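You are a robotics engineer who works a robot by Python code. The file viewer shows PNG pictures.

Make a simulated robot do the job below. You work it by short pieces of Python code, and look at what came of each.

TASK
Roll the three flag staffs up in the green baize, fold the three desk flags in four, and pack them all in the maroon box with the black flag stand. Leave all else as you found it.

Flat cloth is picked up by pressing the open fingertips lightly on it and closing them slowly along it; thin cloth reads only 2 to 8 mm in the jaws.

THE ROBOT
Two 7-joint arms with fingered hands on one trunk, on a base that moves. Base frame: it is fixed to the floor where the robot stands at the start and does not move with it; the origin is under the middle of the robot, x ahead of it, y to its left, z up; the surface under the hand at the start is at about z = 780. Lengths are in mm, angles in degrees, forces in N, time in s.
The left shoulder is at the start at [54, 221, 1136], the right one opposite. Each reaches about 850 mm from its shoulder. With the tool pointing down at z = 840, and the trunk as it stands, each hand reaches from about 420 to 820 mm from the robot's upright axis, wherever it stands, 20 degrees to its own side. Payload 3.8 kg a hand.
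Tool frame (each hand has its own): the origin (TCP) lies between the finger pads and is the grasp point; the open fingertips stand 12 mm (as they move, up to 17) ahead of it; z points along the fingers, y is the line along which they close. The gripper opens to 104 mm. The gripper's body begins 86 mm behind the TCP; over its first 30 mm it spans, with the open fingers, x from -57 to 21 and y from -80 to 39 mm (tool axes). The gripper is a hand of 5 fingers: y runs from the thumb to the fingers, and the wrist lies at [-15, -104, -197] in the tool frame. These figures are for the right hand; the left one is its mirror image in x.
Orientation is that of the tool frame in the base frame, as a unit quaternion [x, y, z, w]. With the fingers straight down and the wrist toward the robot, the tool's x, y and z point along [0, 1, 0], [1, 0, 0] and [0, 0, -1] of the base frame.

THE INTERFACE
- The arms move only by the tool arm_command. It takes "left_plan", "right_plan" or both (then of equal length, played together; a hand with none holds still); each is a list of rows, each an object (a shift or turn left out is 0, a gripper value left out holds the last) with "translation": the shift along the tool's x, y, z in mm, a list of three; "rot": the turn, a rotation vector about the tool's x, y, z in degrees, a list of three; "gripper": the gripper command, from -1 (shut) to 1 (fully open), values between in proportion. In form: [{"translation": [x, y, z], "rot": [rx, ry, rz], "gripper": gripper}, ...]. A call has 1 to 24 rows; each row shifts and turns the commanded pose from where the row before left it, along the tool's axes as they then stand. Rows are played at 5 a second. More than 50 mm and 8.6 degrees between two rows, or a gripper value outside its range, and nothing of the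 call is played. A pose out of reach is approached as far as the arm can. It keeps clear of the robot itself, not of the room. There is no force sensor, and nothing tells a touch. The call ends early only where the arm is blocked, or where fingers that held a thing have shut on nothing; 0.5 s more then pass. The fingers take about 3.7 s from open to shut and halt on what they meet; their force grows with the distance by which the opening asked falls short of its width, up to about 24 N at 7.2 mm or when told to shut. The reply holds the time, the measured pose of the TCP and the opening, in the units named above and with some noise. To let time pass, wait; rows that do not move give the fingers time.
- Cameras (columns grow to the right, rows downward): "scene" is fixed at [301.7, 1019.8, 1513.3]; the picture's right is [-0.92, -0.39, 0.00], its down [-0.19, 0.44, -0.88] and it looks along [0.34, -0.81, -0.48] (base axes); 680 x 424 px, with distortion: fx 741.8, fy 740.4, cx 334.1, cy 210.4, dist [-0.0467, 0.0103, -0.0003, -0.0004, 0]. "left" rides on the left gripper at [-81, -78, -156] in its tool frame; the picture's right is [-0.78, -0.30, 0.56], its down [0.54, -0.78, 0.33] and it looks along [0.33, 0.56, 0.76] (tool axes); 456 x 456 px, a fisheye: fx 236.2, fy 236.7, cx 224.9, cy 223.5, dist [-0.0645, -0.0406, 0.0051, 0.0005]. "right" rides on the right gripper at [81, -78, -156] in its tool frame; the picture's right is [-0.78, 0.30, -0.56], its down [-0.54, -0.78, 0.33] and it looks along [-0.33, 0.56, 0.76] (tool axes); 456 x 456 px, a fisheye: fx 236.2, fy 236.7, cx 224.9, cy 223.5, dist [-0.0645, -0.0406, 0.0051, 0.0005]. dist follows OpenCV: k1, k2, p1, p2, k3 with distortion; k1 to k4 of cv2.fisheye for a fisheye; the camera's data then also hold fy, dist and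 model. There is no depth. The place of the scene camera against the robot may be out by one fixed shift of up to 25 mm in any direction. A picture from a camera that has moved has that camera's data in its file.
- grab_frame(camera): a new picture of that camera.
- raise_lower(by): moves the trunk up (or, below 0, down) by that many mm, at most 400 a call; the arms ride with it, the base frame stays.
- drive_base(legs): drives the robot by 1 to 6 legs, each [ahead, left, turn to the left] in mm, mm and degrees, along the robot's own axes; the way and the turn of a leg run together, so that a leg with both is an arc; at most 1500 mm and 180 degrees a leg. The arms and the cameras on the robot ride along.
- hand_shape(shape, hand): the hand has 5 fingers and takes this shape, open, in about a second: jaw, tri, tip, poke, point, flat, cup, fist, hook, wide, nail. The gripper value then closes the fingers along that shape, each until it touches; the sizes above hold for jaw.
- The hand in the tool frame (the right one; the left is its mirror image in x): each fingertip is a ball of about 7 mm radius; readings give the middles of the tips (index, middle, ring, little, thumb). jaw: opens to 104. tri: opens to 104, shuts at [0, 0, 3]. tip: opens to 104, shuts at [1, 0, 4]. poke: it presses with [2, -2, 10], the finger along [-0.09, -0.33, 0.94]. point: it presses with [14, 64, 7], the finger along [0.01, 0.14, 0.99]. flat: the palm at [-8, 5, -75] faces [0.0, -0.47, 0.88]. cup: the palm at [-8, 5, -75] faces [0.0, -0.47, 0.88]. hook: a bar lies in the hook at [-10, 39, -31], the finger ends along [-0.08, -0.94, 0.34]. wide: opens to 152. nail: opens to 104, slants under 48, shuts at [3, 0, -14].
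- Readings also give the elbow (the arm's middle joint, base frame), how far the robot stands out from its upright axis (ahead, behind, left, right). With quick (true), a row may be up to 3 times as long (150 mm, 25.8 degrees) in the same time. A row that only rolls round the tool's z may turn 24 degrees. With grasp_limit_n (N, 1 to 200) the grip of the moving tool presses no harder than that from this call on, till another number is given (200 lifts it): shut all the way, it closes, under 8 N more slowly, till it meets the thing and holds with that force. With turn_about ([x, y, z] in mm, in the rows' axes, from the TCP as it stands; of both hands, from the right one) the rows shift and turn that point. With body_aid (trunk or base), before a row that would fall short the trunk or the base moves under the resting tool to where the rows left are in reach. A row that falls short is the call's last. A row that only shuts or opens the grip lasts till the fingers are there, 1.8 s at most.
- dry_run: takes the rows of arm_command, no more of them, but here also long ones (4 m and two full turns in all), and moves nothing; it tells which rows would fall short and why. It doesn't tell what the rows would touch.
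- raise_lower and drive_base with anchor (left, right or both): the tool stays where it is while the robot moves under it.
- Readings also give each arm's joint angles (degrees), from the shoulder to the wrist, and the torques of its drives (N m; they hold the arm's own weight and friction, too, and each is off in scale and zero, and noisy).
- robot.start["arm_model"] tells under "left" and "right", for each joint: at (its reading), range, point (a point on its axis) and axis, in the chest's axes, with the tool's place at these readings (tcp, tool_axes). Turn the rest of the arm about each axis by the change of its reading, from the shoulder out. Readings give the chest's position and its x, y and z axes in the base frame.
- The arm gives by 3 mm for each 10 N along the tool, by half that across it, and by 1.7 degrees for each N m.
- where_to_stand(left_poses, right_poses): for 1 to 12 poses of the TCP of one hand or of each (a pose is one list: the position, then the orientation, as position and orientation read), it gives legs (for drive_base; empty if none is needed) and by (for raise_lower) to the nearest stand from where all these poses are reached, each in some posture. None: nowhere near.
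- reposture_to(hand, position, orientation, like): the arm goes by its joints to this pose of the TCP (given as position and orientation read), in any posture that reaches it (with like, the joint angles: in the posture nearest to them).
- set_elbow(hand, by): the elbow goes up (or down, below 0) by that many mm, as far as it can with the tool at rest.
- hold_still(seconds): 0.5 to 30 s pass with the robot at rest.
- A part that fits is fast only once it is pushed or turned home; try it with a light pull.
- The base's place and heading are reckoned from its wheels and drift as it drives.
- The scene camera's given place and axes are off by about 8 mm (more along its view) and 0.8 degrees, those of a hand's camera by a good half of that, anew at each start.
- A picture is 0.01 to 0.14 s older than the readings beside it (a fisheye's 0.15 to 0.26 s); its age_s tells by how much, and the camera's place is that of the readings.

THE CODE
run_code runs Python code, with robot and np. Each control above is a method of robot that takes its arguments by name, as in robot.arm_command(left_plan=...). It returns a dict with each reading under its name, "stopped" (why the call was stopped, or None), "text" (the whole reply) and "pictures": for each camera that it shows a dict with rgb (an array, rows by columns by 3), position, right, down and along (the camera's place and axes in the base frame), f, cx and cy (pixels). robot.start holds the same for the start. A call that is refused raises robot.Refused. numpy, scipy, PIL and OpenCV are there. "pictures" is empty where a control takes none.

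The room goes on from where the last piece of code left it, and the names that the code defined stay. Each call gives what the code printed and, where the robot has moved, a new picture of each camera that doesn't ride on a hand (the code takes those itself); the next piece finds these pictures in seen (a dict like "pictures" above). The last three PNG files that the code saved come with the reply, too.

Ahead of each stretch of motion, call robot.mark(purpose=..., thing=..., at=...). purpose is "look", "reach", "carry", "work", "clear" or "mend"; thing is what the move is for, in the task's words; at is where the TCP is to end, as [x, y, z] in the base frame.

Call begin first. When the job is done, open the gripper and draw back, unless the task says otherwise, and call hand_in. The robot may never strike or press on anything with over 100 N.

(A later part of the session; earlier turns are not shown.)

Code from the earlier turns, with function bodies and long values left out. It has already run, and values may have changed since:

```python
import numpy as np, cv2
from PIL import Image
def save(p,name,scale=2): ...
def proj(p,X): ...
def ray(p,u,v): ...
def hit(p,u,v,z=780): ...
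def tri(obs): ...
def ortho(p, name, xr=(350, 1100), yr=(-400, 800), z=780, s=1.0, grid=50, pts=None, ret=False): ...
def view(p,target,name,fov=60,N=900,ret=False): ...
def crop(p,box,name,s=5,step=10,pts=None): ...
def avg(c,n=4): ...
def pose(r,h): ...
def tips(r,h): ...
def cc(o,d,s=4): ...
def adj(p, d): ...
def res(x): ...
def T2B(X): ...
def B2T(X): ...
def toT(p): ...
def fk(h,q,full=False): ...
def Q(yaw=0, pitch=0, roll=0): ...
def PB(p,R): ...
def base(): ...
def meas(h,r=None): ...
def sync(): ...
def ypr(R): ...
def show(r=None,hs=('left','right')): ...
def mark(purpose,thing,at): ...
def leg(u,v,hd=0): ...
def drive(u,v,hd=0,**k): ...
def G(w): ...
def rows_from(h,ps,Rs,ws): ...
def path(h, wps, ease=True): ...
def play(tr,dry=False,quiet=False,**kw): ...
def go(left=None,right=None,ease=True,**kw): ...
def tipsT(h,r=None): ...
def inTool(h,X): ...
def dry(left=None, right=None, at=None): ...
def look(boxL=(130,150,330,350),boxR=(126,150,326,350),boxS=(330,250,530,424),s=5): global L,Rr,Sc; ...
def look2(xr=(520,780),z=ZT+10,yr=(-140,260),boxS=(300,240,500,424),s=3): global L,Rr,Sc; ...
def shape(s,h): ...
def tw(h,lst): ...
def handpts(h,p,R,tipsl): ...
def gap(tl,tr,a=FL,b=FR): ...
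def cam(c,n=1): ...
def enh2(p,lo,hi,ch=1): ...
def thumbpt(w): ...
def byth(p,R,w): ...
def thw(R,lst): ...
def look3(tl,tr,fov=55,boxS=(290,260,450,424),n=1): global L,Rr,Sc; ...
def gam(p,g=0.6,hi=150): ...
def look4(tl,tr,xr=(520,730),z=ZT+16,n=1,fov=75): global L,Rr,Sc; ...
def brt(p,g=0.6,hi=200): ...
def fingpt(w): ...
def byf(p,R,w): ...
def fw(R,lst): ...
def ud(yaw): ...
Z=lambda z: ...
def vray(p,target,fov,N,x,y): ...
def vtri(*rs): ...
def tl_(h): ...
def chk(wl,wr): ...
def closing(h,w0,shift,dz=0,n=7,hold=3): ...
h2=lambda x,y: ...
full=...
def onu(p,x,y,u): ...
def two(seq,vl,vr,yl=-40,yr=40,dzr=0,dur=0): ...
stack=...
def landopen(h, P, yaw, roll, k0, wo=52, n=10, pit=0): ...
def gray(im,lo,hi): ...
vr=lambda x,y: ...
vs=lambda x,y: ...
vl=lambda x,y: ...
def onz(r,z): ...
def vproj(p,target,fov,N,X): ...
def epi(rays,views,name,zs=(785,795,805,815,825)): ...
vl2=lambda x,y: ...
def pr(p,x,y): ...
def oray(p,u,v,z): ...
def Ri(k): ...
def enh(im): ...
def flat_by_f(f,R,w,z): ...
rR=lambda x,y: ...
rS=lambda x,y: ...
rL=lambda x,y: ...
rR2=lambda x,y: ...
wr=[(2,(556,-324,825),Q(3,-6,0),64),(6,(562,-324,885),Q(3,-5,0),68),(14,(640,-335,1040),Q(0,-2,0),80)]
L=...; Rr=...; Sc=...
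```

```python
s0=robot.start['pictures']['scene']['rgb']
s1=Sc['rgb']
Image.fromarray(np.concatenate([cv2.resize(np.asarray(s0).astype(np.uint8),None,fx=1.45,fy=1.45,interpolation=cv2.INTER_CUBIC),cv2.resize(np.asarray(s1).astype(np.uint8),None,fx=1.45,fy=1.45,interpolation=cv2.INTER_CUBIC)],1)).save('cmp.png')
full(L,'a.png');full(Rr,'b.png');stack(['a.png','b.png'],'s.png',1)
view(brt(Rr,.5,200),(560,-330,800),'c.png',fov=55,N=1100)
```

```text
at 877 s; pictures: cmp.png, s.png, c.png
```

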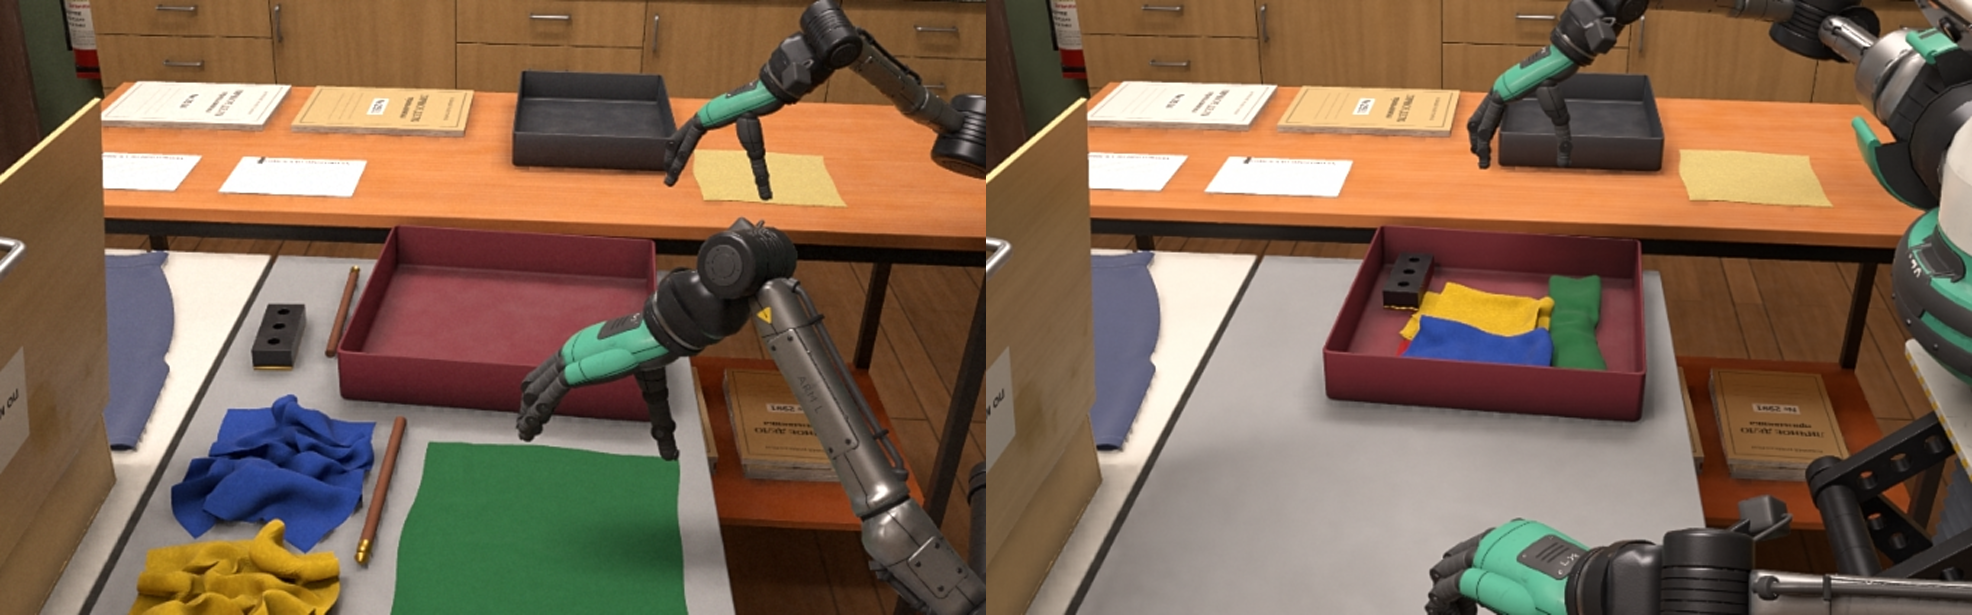

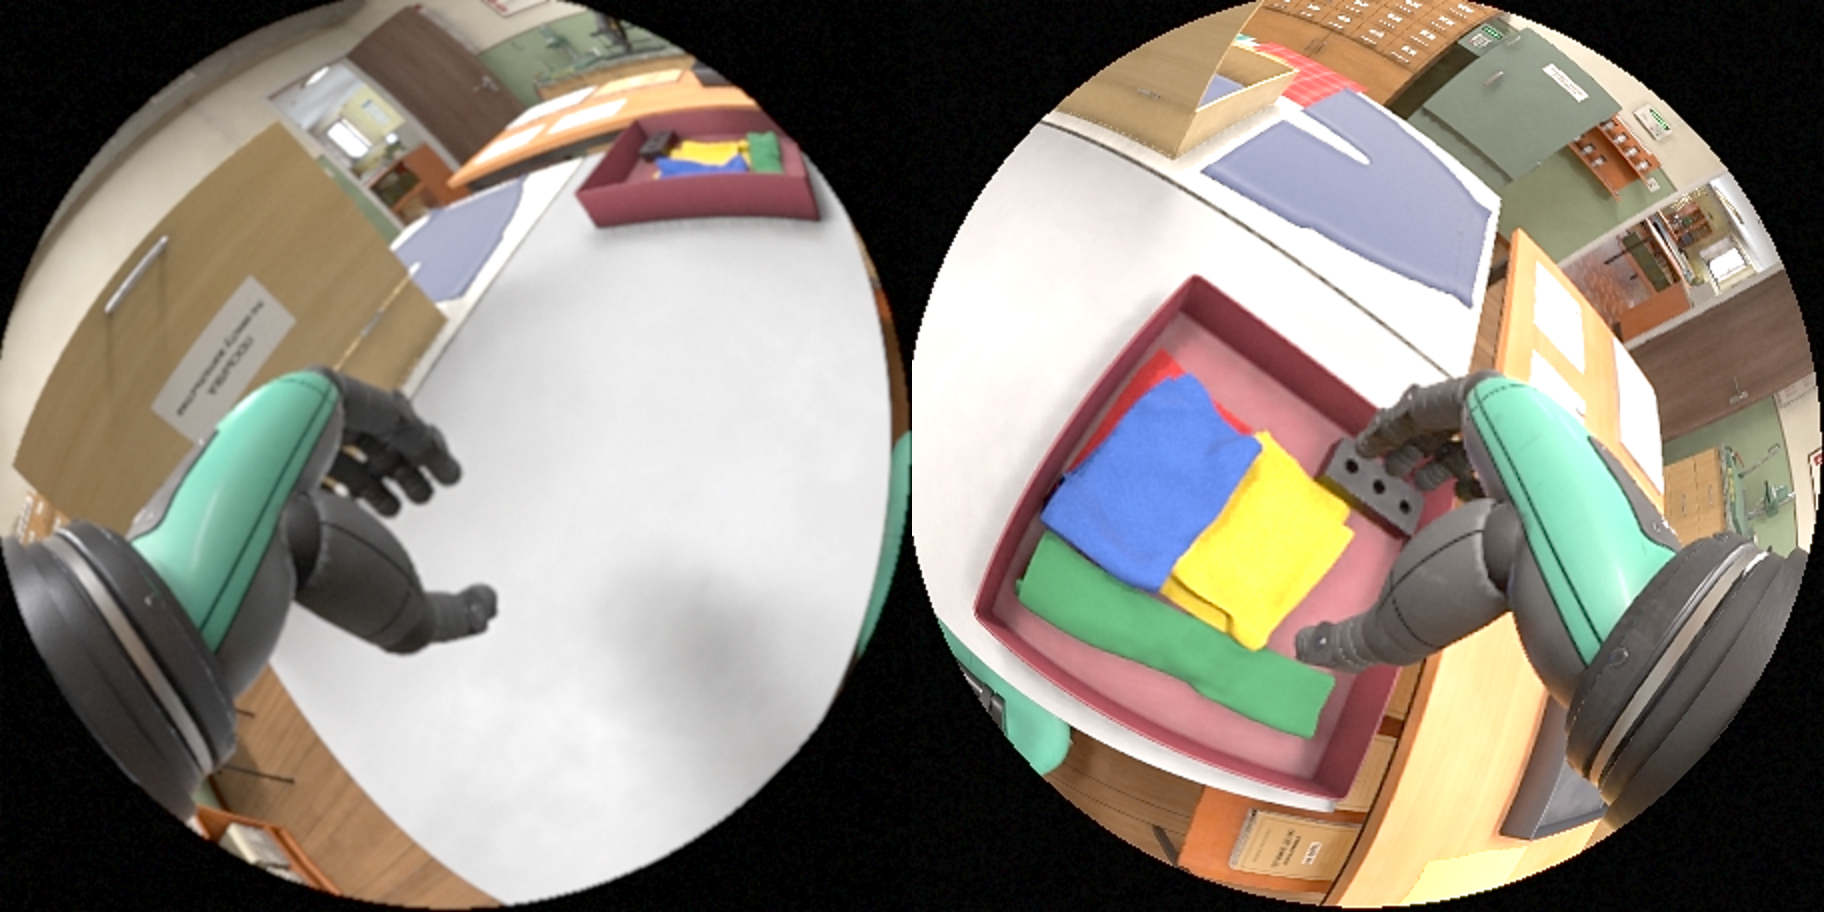

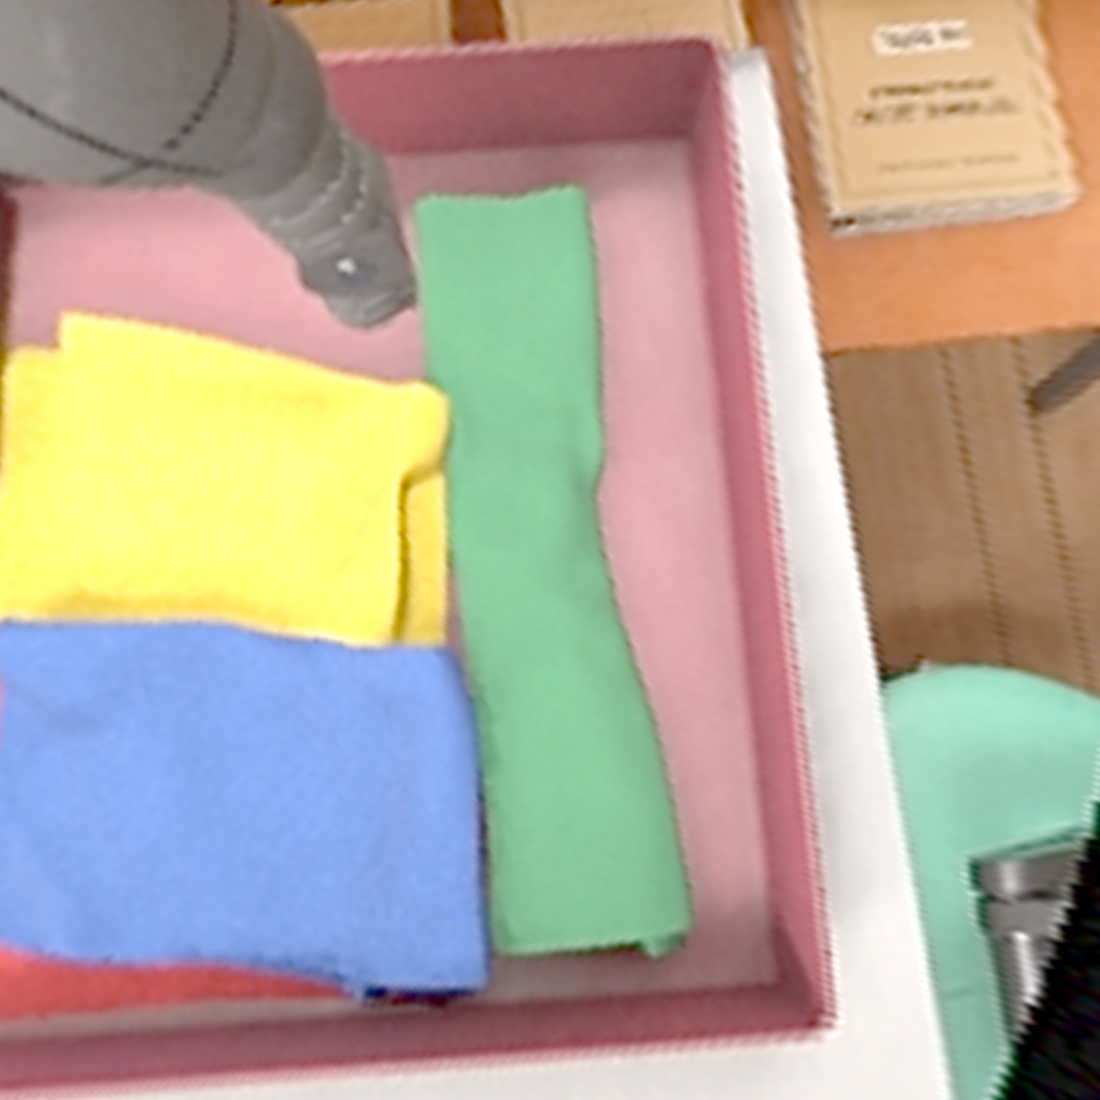

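```python
Sc=cam('scene',12); Rr=cam('right',12)
def relief(p,ur,vr,z,s):
    im=ortho(p,None,ur,vr,z,s,ret=True).astype(np.float32)
    g=im[...,1]; m=(im[...,1]>im[...,0]*1.25)&(im[...,1]>im[...,2]*1.1)
    lo,hi=np.percentile(g[m],[3,99.5]); o=np.clip((cv2.GaussianBlur(g,(0,0),2)-lo)/(hi-lo),0,1)*255
    o[~m]=0
    return o.astype(np.uint8)
a=relief(Rr,(505,615),(-510,-165),805,4.5); b=relief(Sc,(505,615),(-510,-165),805,4.5)
Image.fromarray(np.concatenate([a,b],0)).save('rel.png')
view(brt(Sc,.55,160),(560,-380,805),'c.png',fov=7,N=900)
```

```text
at 877 s; pictures: rel.png, c.png
```

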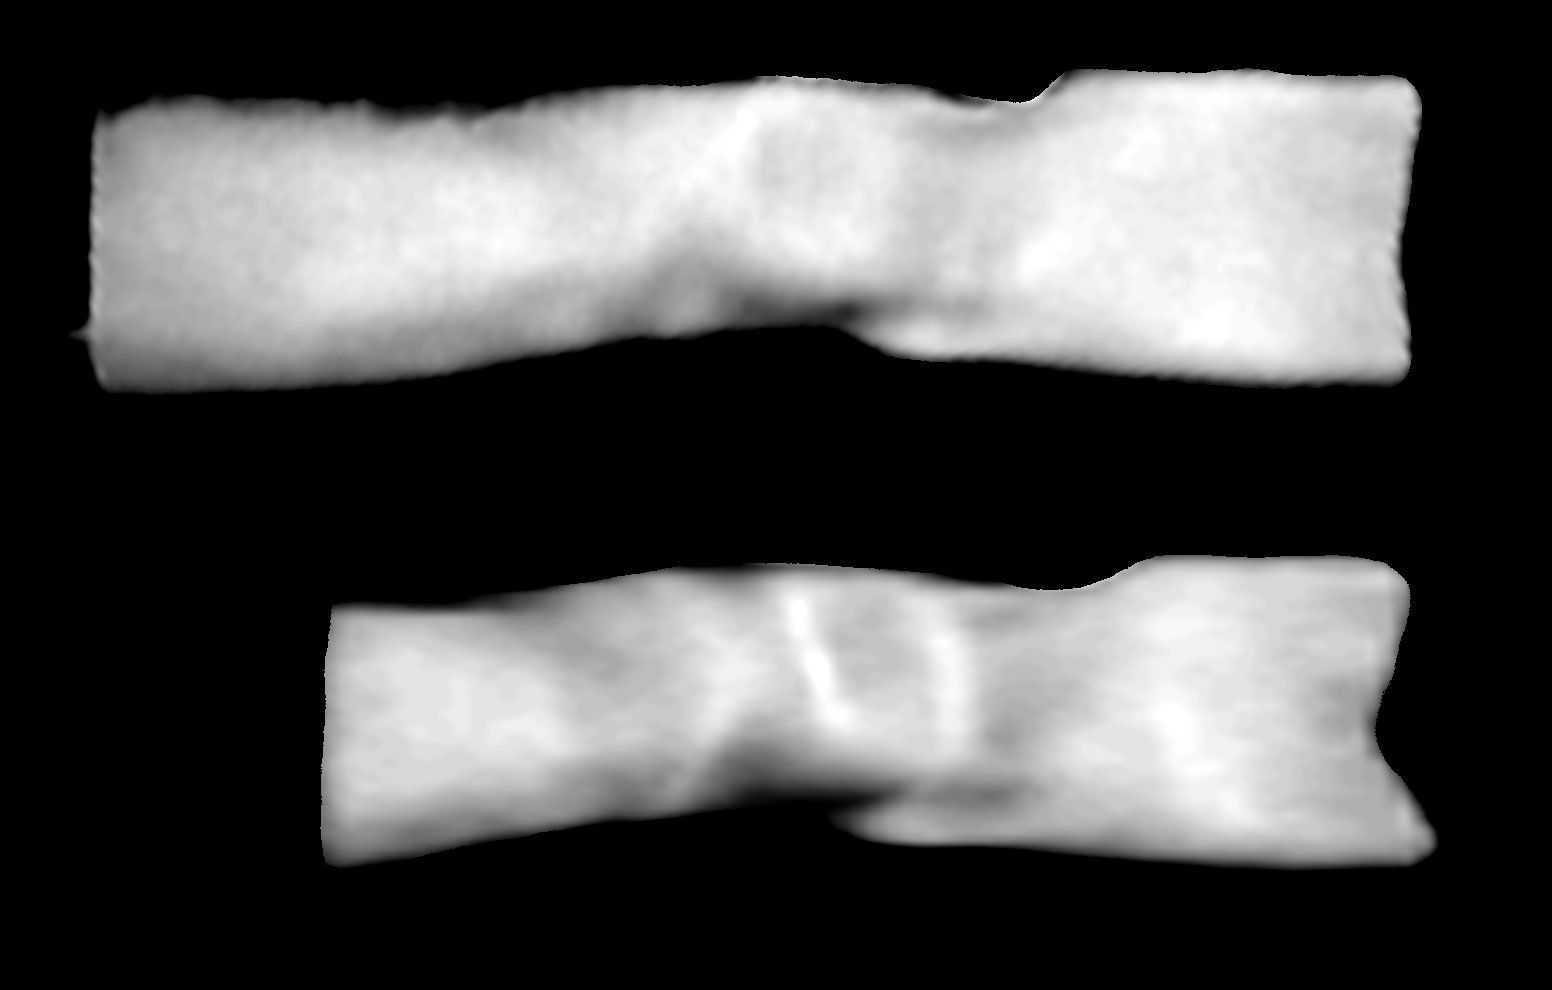

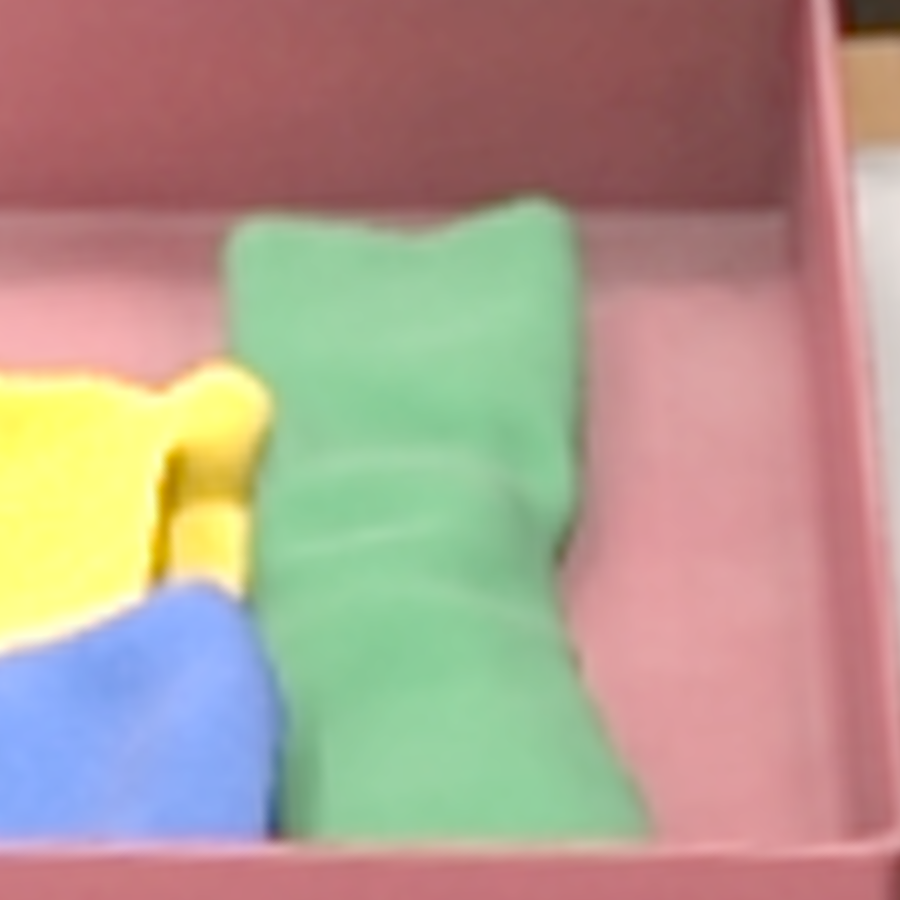

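Request:
hand_in()

```text
Handed in.
```

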